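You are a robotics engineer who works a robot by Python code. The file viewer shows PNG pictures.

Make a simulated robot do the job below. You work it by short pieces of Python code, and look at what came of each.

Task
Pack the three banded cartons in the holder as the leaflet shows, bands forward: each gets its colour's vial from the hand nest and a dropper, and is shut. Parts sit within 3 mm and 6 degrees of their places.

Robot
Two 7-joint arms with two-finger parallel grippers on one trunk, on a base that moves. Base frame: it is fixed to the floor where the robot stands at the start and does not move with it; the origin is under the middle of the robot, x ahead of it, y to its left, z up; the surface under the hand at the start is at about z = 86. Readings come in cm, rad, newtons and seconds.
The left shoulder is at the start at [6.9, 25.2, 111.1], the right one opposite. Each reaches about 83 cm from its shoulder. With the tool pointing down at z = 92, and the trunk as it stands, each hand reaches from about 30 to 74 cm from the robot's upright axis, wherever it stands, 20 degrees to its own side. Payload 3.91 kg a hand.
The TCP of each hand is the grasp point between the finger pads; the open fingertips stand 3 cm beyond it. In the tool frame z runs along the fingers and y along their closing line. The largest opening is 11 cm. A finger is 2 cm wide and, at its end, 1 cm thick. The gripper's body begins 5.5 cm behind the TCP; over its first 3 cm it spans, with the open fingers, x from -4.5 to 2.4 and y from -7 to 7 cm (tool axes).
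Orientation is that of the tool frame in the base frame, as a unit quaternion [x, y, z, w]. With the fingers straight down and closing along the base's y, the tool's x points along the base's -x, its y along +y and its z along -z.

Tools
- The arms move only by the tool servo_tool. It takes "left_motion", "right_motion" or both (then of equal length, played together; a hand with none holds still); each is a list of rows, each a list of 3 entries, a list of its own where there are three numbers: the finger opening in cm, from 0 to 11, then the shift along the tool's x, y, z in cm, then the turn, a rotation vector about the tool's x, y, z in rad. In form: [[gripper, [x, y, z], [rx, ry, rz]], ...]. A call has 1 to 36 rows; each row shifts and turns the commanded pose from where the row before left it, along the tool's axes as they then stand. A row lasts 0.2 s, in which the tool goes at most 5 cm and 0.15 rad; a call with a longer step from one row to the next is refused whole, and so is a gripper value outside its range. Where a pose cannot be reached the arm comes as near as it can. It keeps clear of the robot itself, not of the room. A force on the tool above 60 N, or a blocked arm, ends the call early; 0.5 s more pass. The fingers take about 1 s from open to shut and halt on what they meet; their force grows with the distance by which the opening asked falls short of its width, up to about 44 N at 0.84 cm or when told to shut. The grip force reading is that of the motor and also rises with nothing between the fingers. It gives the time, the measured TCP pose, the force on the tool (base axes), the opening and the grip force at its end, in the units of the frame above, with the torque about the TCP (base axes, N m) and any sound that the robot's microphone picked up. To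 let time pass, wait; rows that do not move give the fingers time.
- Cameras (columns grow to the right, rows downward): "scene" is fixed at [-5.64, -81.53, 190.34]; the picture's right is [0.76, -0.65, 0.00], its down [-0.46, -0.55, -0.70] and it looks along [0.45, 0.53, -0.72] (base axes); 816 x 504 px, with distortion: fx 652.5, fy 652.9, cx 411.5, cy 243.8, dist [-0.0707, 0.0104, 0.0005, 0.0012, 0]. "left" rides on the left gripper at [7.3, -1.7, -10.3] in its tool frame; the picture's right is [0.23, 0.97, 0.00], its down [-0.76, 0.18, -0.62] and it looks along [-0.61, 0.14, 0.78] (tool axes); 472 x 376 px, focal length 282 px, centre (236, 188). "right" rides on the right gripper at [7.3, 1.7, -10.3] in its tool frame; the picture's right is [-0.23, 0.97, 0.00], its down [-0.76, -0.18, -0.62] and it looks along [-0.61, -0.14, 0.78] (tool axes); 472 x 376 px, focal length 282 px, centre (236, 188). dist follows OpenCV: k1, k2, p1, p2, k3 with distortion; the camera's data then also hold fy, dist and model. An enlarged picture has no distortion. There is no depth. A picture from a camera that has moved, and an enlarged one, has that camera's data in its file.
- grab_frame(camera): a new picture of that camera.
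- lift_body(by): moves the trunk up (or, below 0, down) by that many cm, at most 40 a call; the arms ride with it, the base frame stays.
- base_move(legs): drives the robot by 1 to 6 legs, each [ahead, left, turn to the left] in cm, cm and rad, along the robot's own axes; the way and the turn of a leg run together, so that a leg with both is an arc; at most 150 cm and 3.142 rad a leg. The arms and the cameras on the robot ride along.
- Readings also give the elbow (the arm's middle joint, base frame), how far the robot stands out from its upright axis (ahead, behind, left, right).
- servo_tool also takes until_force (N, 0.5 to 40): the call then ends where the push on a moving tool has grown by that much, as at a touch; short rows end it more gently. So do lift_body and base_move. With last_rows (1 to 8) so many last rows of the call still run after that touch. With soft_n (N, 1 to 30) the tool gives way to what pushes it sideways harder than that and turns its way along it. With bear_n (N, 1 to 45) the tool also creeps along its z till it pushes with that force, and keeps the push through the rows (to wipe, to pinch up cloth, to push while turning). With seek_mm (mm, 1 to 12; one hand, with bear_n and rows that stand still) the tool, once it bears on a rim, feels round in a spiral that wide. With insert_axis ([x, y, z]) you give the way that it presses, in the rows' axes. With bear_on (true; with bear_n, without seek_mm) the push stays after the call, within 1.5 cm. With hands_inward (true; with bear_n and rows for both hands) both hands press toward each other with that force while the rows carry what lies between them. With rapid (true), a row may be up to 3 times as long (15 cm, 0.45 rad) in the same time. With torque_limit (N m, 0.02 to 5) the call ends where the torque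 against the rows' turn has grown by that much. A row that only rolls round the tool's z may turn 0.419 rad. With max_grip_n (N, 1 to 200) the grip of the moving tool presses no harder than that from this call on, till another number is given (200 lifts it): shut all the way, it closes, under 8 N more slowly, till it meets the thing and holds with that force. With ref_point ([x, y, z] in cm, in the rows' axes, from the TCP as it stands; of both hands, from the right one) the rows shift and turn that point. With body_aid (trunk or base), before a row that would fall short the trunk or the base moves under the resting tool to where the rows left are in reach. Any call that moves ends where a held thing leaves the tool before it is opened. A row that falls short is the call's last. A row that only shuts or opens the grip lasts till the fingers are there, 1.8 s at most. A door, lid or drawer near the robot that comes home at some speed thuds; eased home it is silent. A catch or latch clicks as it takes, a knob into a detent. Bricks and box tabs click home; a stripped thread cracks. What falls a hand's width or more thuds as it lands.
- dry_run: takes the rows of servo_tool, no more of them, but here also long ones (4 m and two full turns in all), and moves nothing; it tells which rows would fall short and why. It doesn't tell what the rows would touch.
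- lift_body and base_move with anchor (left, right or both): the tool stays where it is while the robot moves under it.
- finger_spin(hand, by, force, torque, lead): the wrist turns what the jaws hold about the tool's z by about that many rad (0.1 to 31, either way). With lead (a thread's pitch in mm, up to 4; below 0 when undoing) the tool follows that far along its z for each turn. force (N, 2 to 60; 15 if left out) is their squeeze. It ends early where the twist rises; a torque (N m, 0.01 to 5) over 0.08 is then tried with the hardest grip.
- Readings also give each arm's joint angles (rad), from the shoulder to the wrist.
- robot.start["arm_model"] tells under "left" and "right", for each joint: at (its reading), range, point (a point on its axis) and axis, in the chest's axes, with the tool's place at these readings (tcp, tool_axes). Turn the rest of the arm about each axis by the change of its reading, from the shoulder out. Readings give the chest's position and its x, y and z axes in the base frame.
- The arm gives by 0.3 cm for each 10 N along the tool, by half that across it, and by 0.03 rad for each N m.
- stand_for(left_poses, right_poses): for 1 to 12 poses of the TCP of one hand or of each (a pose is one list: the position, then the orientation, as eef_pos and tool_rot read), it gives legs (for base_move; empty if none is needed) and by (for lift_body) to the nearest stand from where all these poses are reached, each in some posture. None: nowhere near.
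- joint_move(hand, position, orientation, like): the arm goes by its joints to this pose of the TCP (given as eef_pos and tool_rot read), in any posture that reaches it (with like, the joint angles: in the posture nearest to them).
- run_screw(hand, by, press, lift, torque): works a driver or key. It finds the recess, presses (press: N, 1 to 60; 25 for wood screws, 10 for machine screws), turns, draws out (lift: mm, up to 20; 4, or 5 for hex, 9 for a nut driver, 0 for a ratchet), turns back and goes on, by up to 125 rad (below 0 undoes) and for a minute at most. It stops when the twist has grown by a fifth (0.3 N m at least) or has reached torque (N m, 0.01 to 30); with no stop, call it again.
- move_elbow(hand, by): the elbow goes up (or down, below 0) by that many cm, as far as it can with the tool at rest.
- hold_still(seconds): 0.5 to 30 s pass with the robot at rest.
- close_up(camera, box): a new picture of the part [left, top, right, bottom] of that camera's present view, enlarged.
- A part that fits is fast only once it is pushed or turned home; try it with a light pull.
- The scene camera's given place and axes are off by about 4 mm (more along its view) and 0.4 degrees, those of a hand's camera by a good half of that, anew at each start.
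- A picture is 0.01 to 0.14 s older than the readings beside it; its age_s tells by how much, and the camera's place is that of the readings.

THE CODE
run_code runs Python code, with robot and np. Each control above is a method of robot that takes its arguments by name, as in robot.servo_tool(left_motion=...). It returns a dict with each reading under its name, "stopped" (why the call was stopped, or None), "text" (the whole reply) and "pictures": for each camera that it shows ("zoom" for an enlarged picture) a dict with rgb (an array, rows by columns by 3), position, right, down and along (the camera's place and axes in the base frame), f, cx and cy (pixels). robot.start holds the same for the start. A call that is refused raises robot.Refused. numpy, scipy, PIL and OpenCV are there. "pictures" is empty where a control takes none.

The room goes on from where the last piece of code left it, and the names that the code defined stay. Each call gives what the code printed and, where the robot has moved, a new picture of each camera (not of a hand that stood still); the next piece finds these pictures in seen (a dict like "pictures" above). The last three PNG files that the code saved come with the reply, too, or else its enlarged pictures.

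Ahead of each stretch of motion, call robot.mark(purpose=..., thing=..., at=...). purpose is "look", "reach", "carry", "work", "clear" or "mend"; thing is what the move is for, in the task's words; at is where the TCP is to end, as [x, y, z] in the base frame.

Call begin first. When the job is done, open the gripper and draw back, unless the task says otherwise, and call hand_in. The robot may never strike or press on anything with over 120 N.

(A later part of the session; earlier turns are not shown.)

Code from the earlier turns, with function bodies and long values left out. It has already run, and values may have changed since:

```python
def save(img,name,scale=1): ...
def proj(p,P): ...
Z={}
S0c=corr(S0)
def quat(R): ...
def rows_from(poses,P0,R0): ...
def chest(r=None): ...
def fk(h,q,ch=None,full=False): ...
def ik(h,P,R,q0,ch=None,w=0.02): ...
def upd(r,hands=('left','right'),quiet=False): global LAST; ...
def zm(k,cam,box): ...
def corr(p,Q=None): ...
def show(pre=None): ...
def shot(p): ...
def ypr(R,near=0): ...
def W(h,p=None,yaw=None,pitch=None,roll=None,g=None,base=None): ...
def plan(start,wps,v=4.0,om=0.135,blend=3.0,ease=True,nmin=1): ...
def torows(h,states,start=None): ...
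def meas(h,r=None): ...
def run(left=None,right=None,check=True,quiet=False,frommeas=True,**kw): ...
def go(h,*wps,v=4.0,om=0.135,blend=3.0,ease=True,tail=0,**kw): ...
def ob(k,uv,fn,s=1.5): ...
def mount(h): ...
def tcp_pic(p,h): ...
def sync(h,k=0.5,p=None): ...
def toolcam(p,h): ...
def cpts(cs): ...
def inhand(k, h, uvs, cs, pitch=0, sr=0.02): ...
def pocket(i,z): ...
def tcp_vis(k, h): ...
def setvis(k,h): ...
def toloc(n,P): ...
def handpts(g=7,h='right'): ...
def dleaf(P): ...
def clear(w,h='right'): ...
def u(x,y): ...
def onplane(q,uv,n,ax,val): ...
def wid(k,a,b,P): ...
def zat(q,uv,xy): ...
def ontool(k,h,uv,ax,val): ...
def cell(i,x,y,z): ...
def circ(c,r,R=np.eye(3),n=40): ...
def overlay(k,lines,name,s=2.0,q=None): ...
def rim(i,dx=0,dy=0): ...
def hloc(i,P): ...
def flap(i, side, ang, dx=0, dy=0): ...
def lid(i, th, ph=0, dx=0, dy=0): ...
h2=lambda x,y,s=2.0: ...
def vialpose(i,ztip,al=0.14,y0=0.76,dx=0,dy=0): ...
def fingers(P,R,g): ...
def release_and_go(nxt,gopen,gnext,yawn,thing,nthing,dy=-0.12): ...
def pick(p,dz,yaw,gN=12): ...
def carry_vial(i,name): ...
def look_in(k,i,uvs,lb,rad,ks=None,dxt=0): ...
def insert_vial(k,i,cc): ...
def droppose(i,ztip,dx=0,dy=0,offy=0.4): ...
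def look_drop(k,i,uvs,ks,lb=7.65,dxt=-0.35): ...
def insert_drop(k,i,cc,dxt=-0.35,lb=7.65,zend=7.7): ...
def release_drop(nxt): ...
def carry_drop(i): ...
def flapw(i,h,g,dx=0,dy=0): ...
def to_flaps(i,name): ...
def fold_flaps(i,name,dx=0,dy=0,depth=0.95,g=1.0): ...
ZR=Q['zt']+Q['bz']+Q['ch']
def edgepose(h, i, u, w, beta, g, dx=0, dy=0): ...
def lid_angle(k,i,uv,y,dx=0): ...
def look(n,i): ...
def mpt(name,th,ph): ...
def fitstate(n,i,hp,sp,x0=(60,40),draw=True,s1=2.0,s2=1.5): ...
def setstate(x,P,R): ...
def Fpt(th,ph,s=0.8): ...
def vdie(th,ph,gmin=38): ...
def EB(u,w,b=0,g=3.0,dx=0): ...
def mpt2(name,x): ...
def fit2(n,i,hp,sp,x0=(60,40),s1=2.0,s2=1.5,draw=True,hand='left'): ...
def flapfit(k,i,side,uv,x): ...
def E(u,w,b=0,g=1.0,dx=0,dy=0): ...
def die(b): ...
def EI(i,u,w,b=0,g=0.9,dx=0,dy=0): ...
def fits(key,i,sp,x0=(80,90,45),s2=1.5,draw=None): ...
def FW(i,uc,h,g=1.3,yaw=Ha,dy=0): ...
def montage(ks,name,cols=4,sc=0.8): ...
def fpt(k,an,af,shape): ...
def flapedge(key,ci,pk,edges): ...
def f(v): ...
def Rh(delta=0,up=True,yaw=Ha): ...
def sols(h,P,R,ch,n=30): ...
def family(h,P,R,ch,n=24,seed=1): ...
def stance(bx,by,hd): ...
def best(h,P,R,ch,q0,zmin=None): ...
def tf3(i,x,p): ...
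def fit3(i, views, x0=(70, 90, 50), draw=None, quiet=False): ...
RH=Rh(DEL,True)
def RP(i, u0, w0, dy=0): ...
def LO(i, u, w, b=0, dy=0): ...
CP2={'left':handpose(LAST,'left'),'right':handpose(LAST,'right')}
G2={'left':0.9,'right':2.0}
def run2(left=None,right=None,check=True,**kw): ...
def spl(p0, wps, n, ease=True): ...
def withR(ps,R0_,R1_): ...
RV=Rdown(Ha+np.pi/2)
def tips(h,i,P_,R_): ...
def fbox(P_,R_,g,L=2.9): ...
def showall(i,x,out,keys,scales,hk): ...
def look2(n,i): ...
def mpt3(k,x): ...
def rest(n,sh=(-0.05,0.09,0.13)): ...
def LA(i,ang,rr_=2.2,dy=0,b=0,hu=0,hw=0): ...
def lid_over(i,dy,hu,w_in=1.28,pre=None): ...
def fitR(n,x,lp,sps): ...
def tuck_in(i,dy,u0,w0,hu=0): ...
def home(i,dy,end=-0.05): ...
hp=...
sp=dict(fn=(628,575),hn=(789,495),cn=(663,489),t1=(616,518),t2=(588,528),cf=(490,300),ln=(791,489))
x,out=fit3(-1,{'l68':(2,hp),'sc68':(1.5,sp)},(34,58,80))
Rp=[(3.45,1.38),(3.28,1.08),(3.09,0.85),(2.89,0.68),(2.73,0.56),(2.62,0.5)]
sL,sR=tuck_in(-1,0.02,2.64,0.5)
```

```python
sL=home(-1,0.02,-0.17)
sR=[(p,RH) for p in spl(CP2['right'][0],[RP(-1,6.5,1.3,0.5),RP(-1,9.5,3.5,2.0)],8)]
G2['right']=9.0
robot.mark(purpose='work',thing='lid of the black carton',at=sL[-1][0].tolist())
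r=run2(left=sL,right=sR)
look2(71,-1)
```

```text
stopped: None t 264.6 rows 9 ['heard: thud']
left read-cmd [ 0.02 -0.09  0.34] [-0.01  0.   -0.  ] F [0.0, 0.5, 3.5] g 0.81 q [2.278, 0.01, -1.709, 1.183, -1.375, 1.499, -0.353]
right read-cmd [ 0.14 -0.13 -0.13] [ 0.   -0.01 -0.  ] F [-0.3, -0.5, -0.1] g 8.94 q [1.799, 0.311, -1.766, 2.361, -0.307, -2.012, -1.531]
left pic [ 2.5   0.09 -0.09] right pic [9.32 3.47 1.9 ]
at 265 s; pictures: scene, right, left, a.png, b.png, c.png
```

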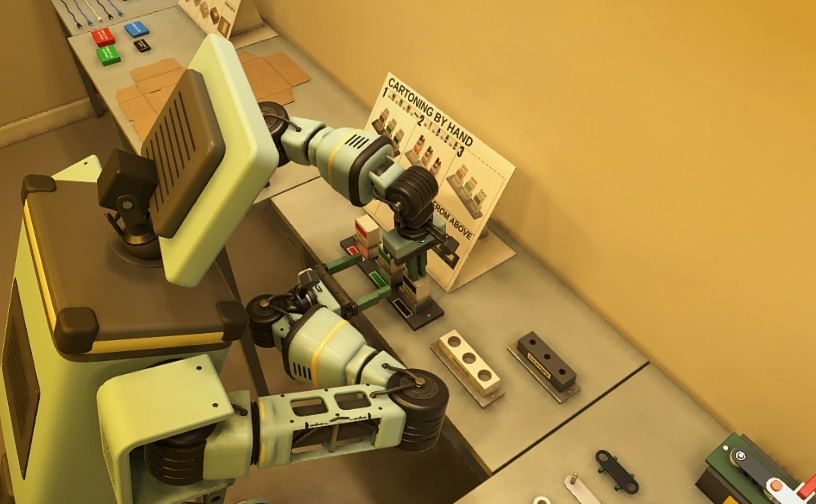

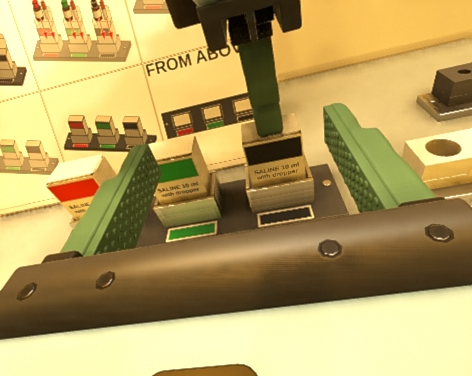

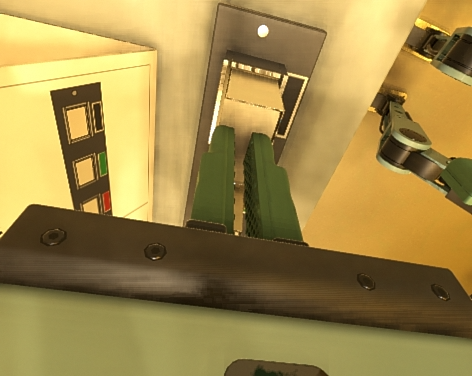

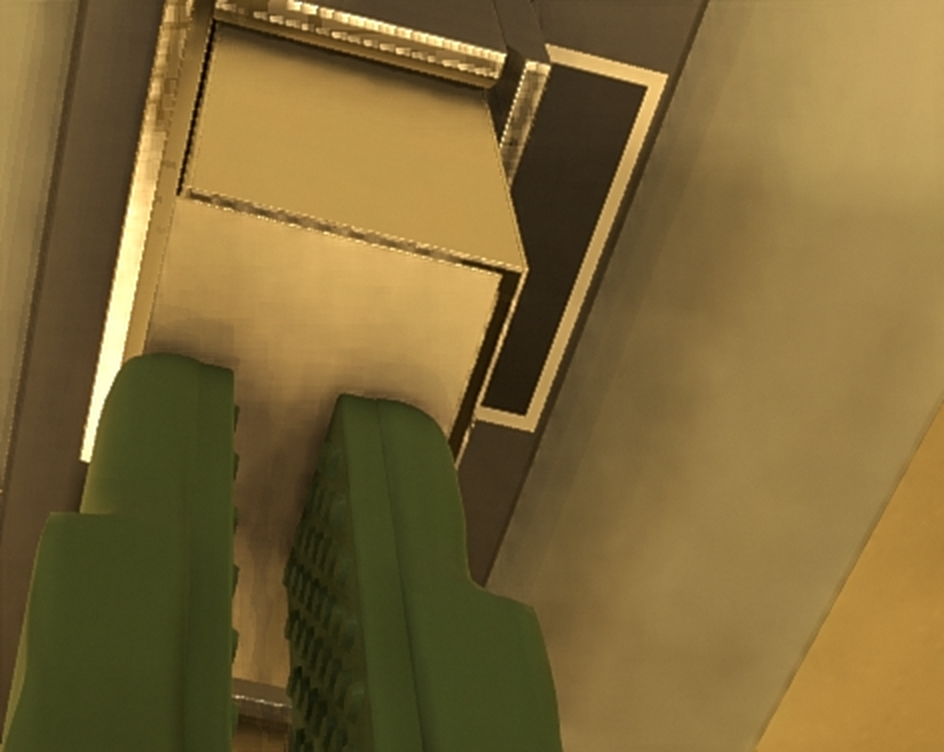

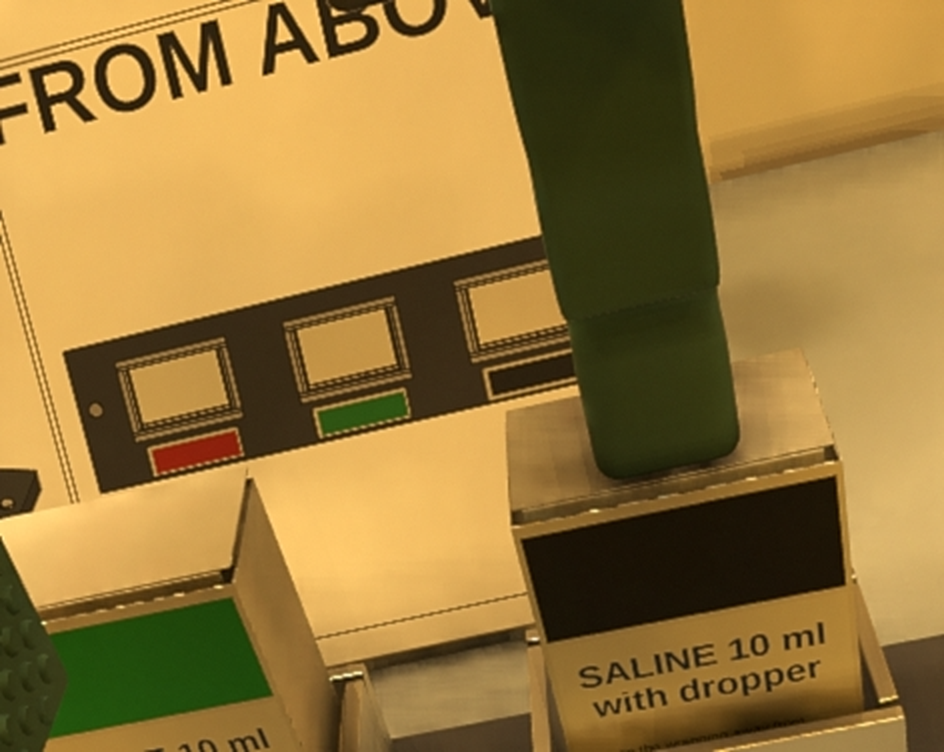

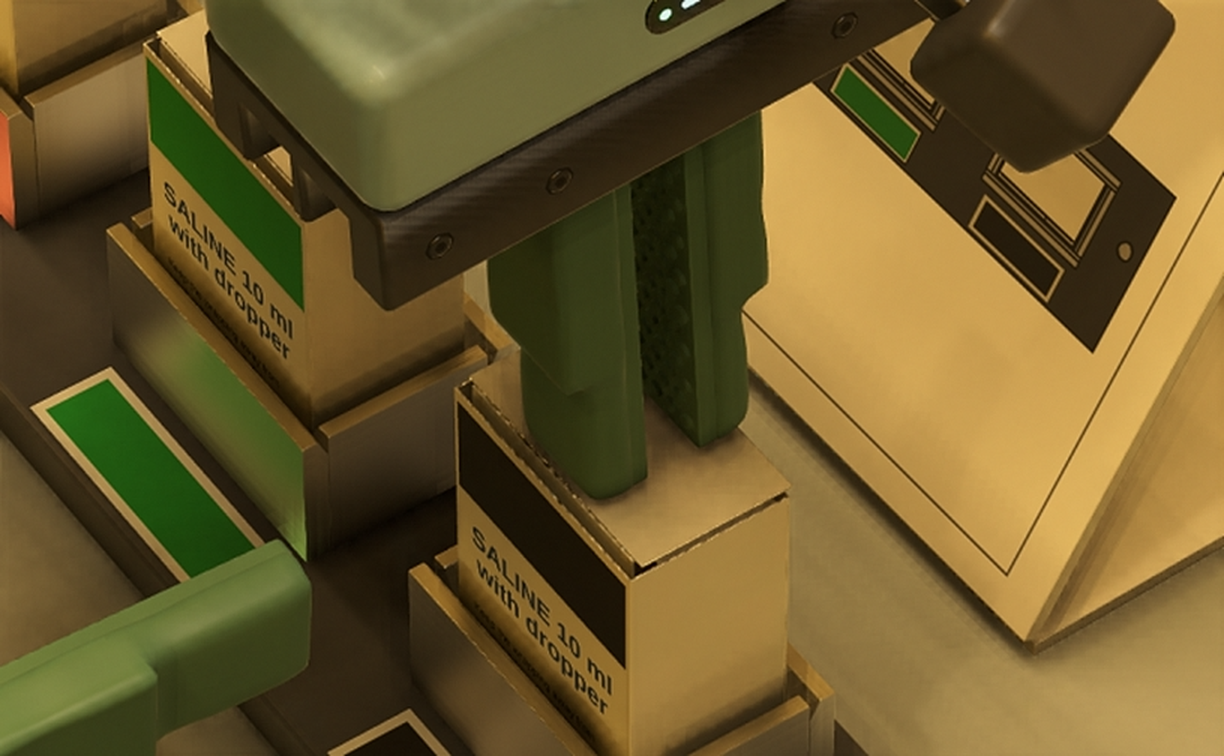

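```python
s0=[LO(-1,2.58,0.1,3),LO(-1,2.58,0.35,3),LO(-1,2.55,0.9,2)]
endL=cell(1,-2.0,4.0,ZR+17)
sL=s0+withR(spl(s0[-1][0],[cell(-1,0,1.0,ZR+8),cell(0,-1,1.0,ZR+14),endL],11),s0[-1][1],RV)
endR=RP(-1,11.5,7.5,2.0)
sR=[CP2['right']]*3+[(p,RH) for p in spl(CP2['right'][0],[endR],8)];sR+=sR[-1:]*(len(sL)-len(sR))
gl=[0.9]*4+[9.0]*(len(sL)-4)
args=dict(left_motion=rows_from([(g_,p,R_) for g_,(p,R_) in zip(gl,sL)],*CP2['left']),right_motion=rows_from([(9.0,p,R_) for p,R_ in sR],*CP2['right']))
t=robot.dry_run(**args)['text'];print(t)
if 'fall short' in t:
    args.pop('right_motion');t=robot.dry_run(**args)['text'];print(t)
assert 'fall short' not in t
robot.mark(purpose='clear',thing='packed cartons',at=endL.tolist())
r=robot.servo_tool(**args);upd(r)
for n_,i_ in(('f1',1),('f0',0),('fm',-1)):
    c=proj(S0c,[cell(i_,0,0,ZR-2)])[0];zm('s'+n_,'scene',[c[0]-34,c[1]-34,c[0]+34,c[1]+34])
save(Z['sf1']['rgb'],'a.png',1.5);save(Z['sf0']['rgb'],'b.png',1.5);save(Z['sfm']['rgb'],'c.png',1.5)
```

```text
every row is in reach
stopped: None t 267.8
left [ 49.14   4.93 111.7 ] yaw/pitch/roll [1.473, -0.01, -0.008] F [0.1, -0.1, -1.0] M [0.04, 0.02, 0.04] g 9.02 0.0 q [2.503, 0.592, -1.606, 1.56, -1.213, 1.766, -0.511]
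right [ 36.41 -14.26 103.28] yaw/pitch/roll [3.007, -1.505, -0.039] F [0.2, 0.7, -0.3] M [-0.01, 0.01, -0.02] g 8.94 0.0 q [1.552, 0.279, -1.473, 2.447, -0.468, -2.009, -1.915]
  | left joints allow a turn about the tool's z of: [2.443, -3.665]
  | right joints allow a turn about the tool's z of: [3.491, -1.047]
at 268 s; pictures: scene, right, left, a.png, b.png, c.png
```

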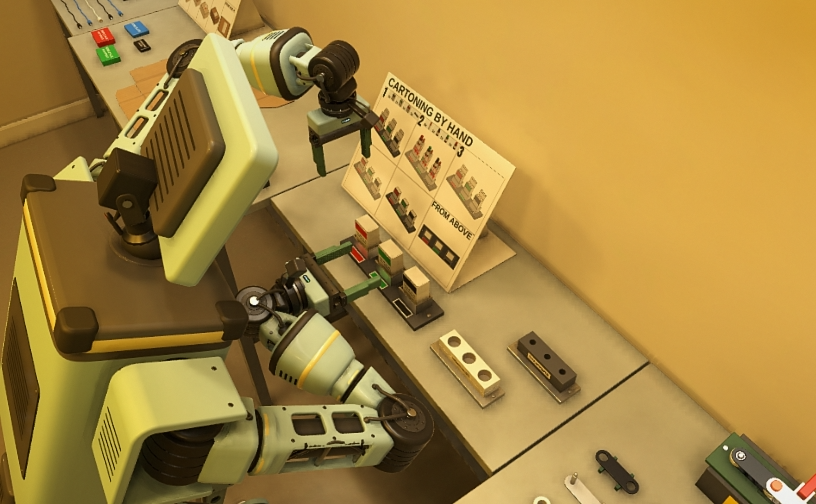

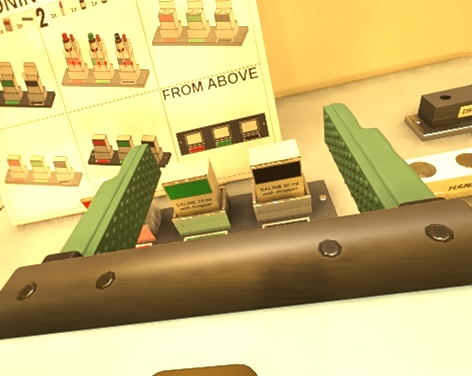

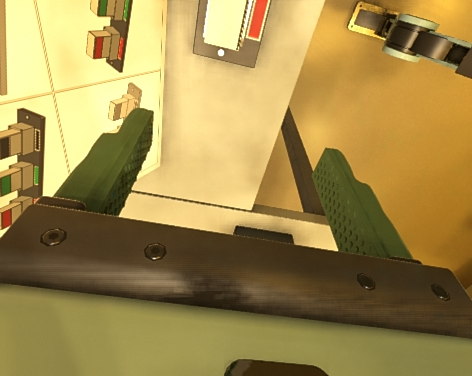

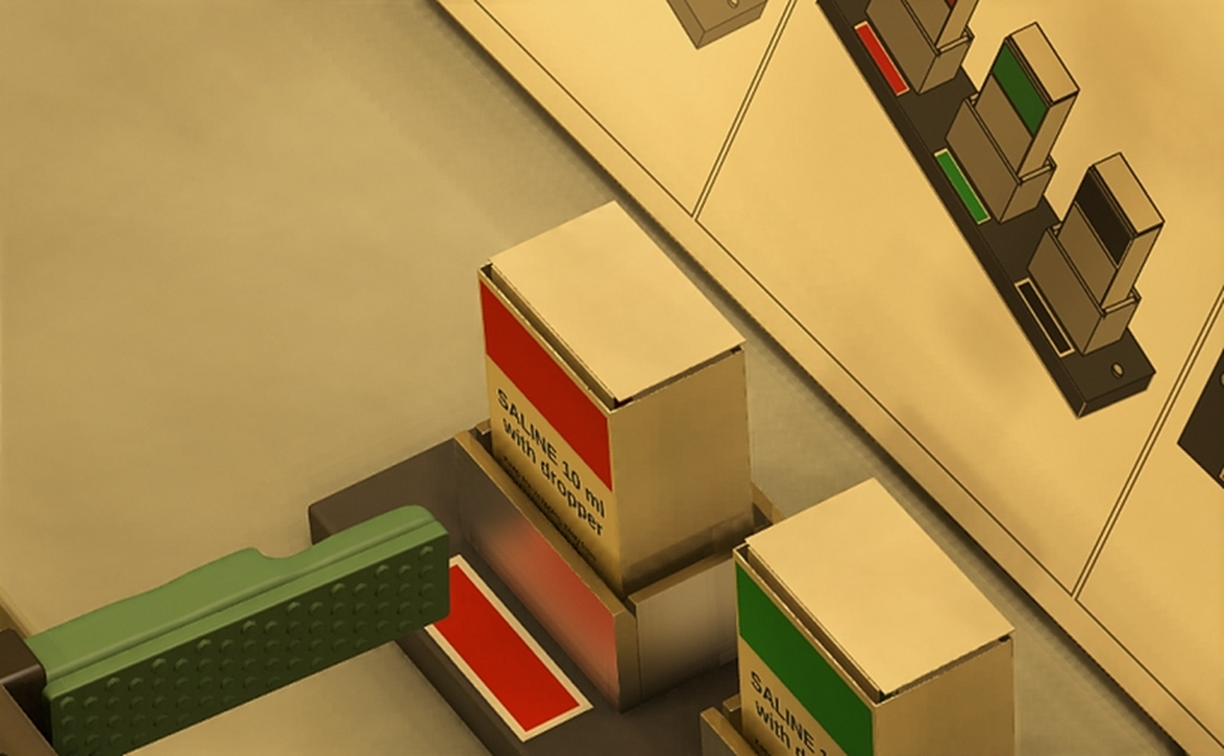

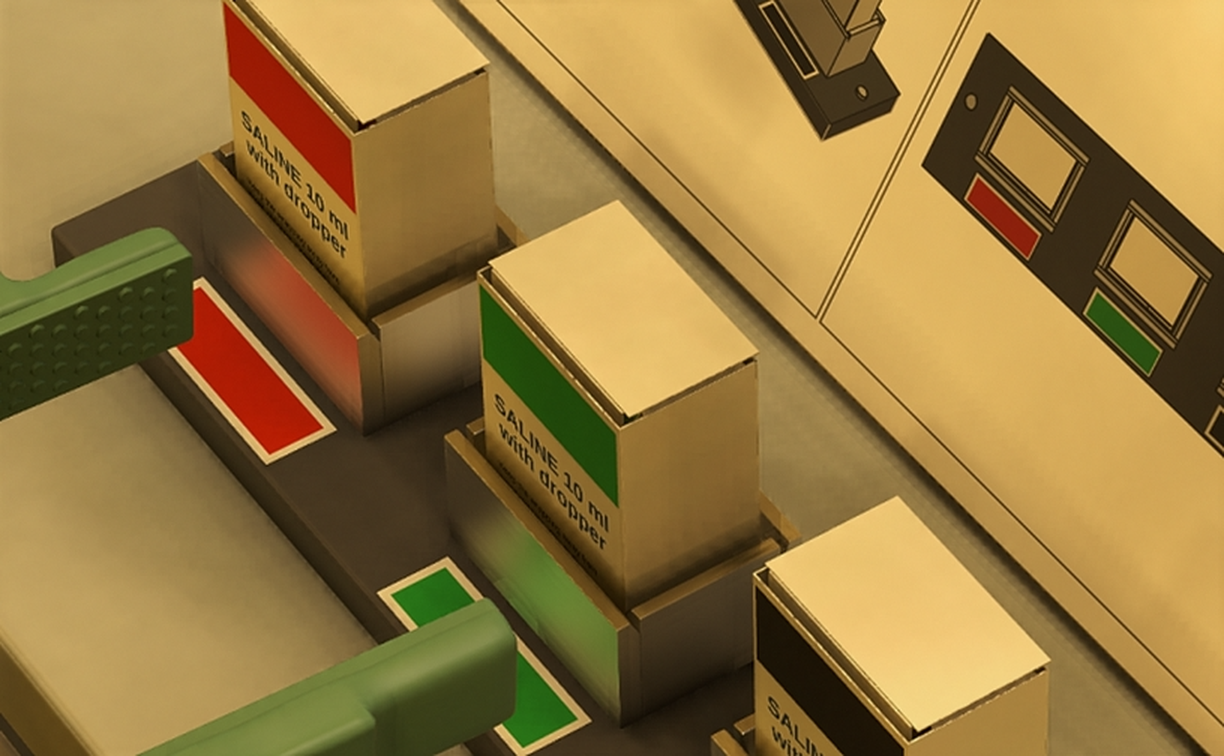

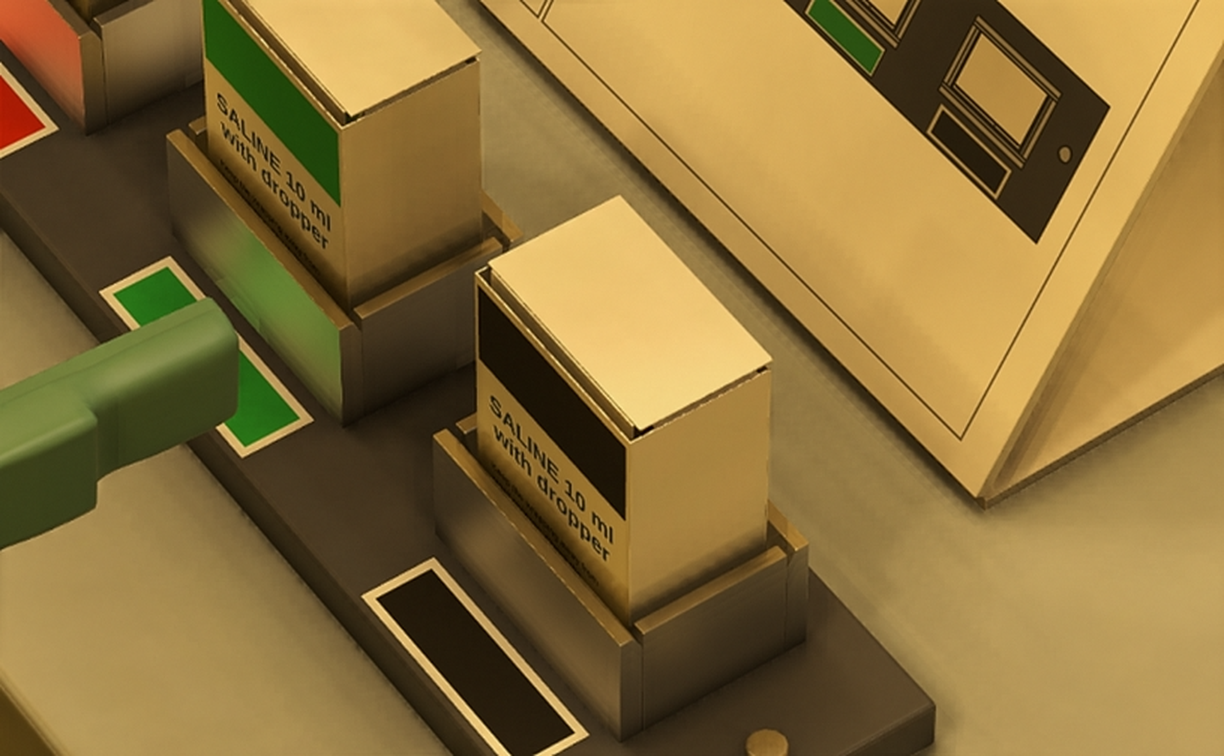

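```python
for k,i_,pk in(('sf1',1,dict(fn=(611,410),hn=(745,347),ff=(478,268),cn=(620,400),cf=(489,260),ln=(746,341))),('sf0',0,dict(fn=(618,427),hn=(757,360),ff=(478,270),cn=(626,417),cf=(488,262),ln=(759,354))),('sfm',-1,dict(fn=(628,441),hn=(771,368),ff=(475,272),cn=(638,430),cf=(488,262),ln=(773,361)))):
    fit3(i_,{k:(1.5,pk)},(1,90,90))
a=robot.grab_frame(camera='scene')['pictures']['scene']['rgb'];b=robot.start['pictures']['scene']['rgb']
save(np.vstack([b,a]),'a.png',1.3)
zm('rf','right',[140,120,330,272]);save(Z['rf']['rgb'],'b.png',2)
```

```text
theta 2.0 phi 90.0 flap 90.0 tilt 0.3 side -0.8 yaw 0.3 carton [0.08 0.05 0.04] cams [] res 2.6
hn [-0.11  0.07] fn [2.82 0.08] cn [2.77 0.27] t3 [ 2.83 -1.14] 
theta 2.2 phi 90.0 flap 90.0 tilt 0.0 side -0.3 yaw -0.6 carton [ 0.04 -0.01  0.01] cams [] res 2.3
hn [-0.03  0.02] fn [2.9  0.02] cn [2.85 0.22] t3 [ 2.9  -1.18] 
theta 3.0 phi 90.0 flap 90.0 tilt -0.1 side -0.3 yaw -0.3 carton [ 0.04 -0.03  0.02] cams [] res 2.9
hn [-0.05  0.03] fn [2.88 0.03] cn [2.83 0.27] t3 [ 2.9  -1.14]
at 268 s; pictures: a.png, b.png
```

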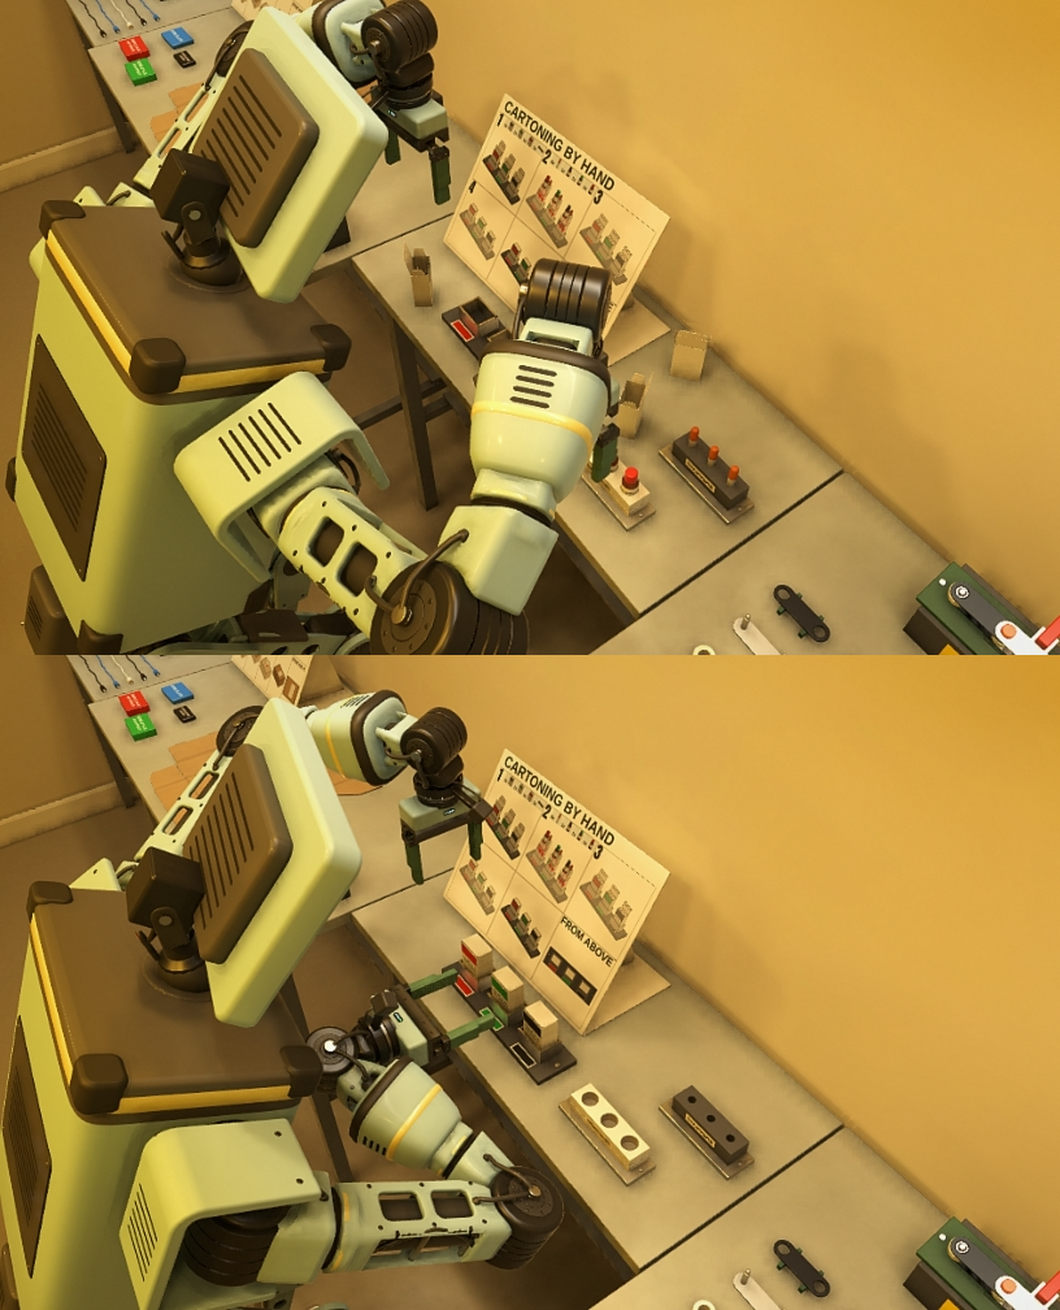

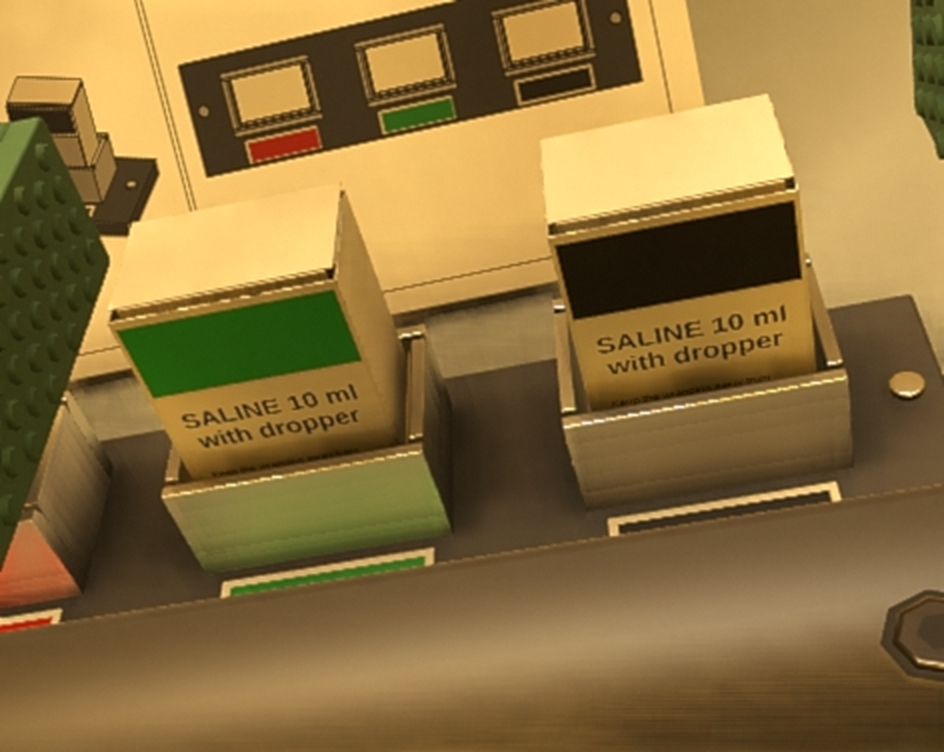

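Request:
hand_in()

```text
Handed in.
```

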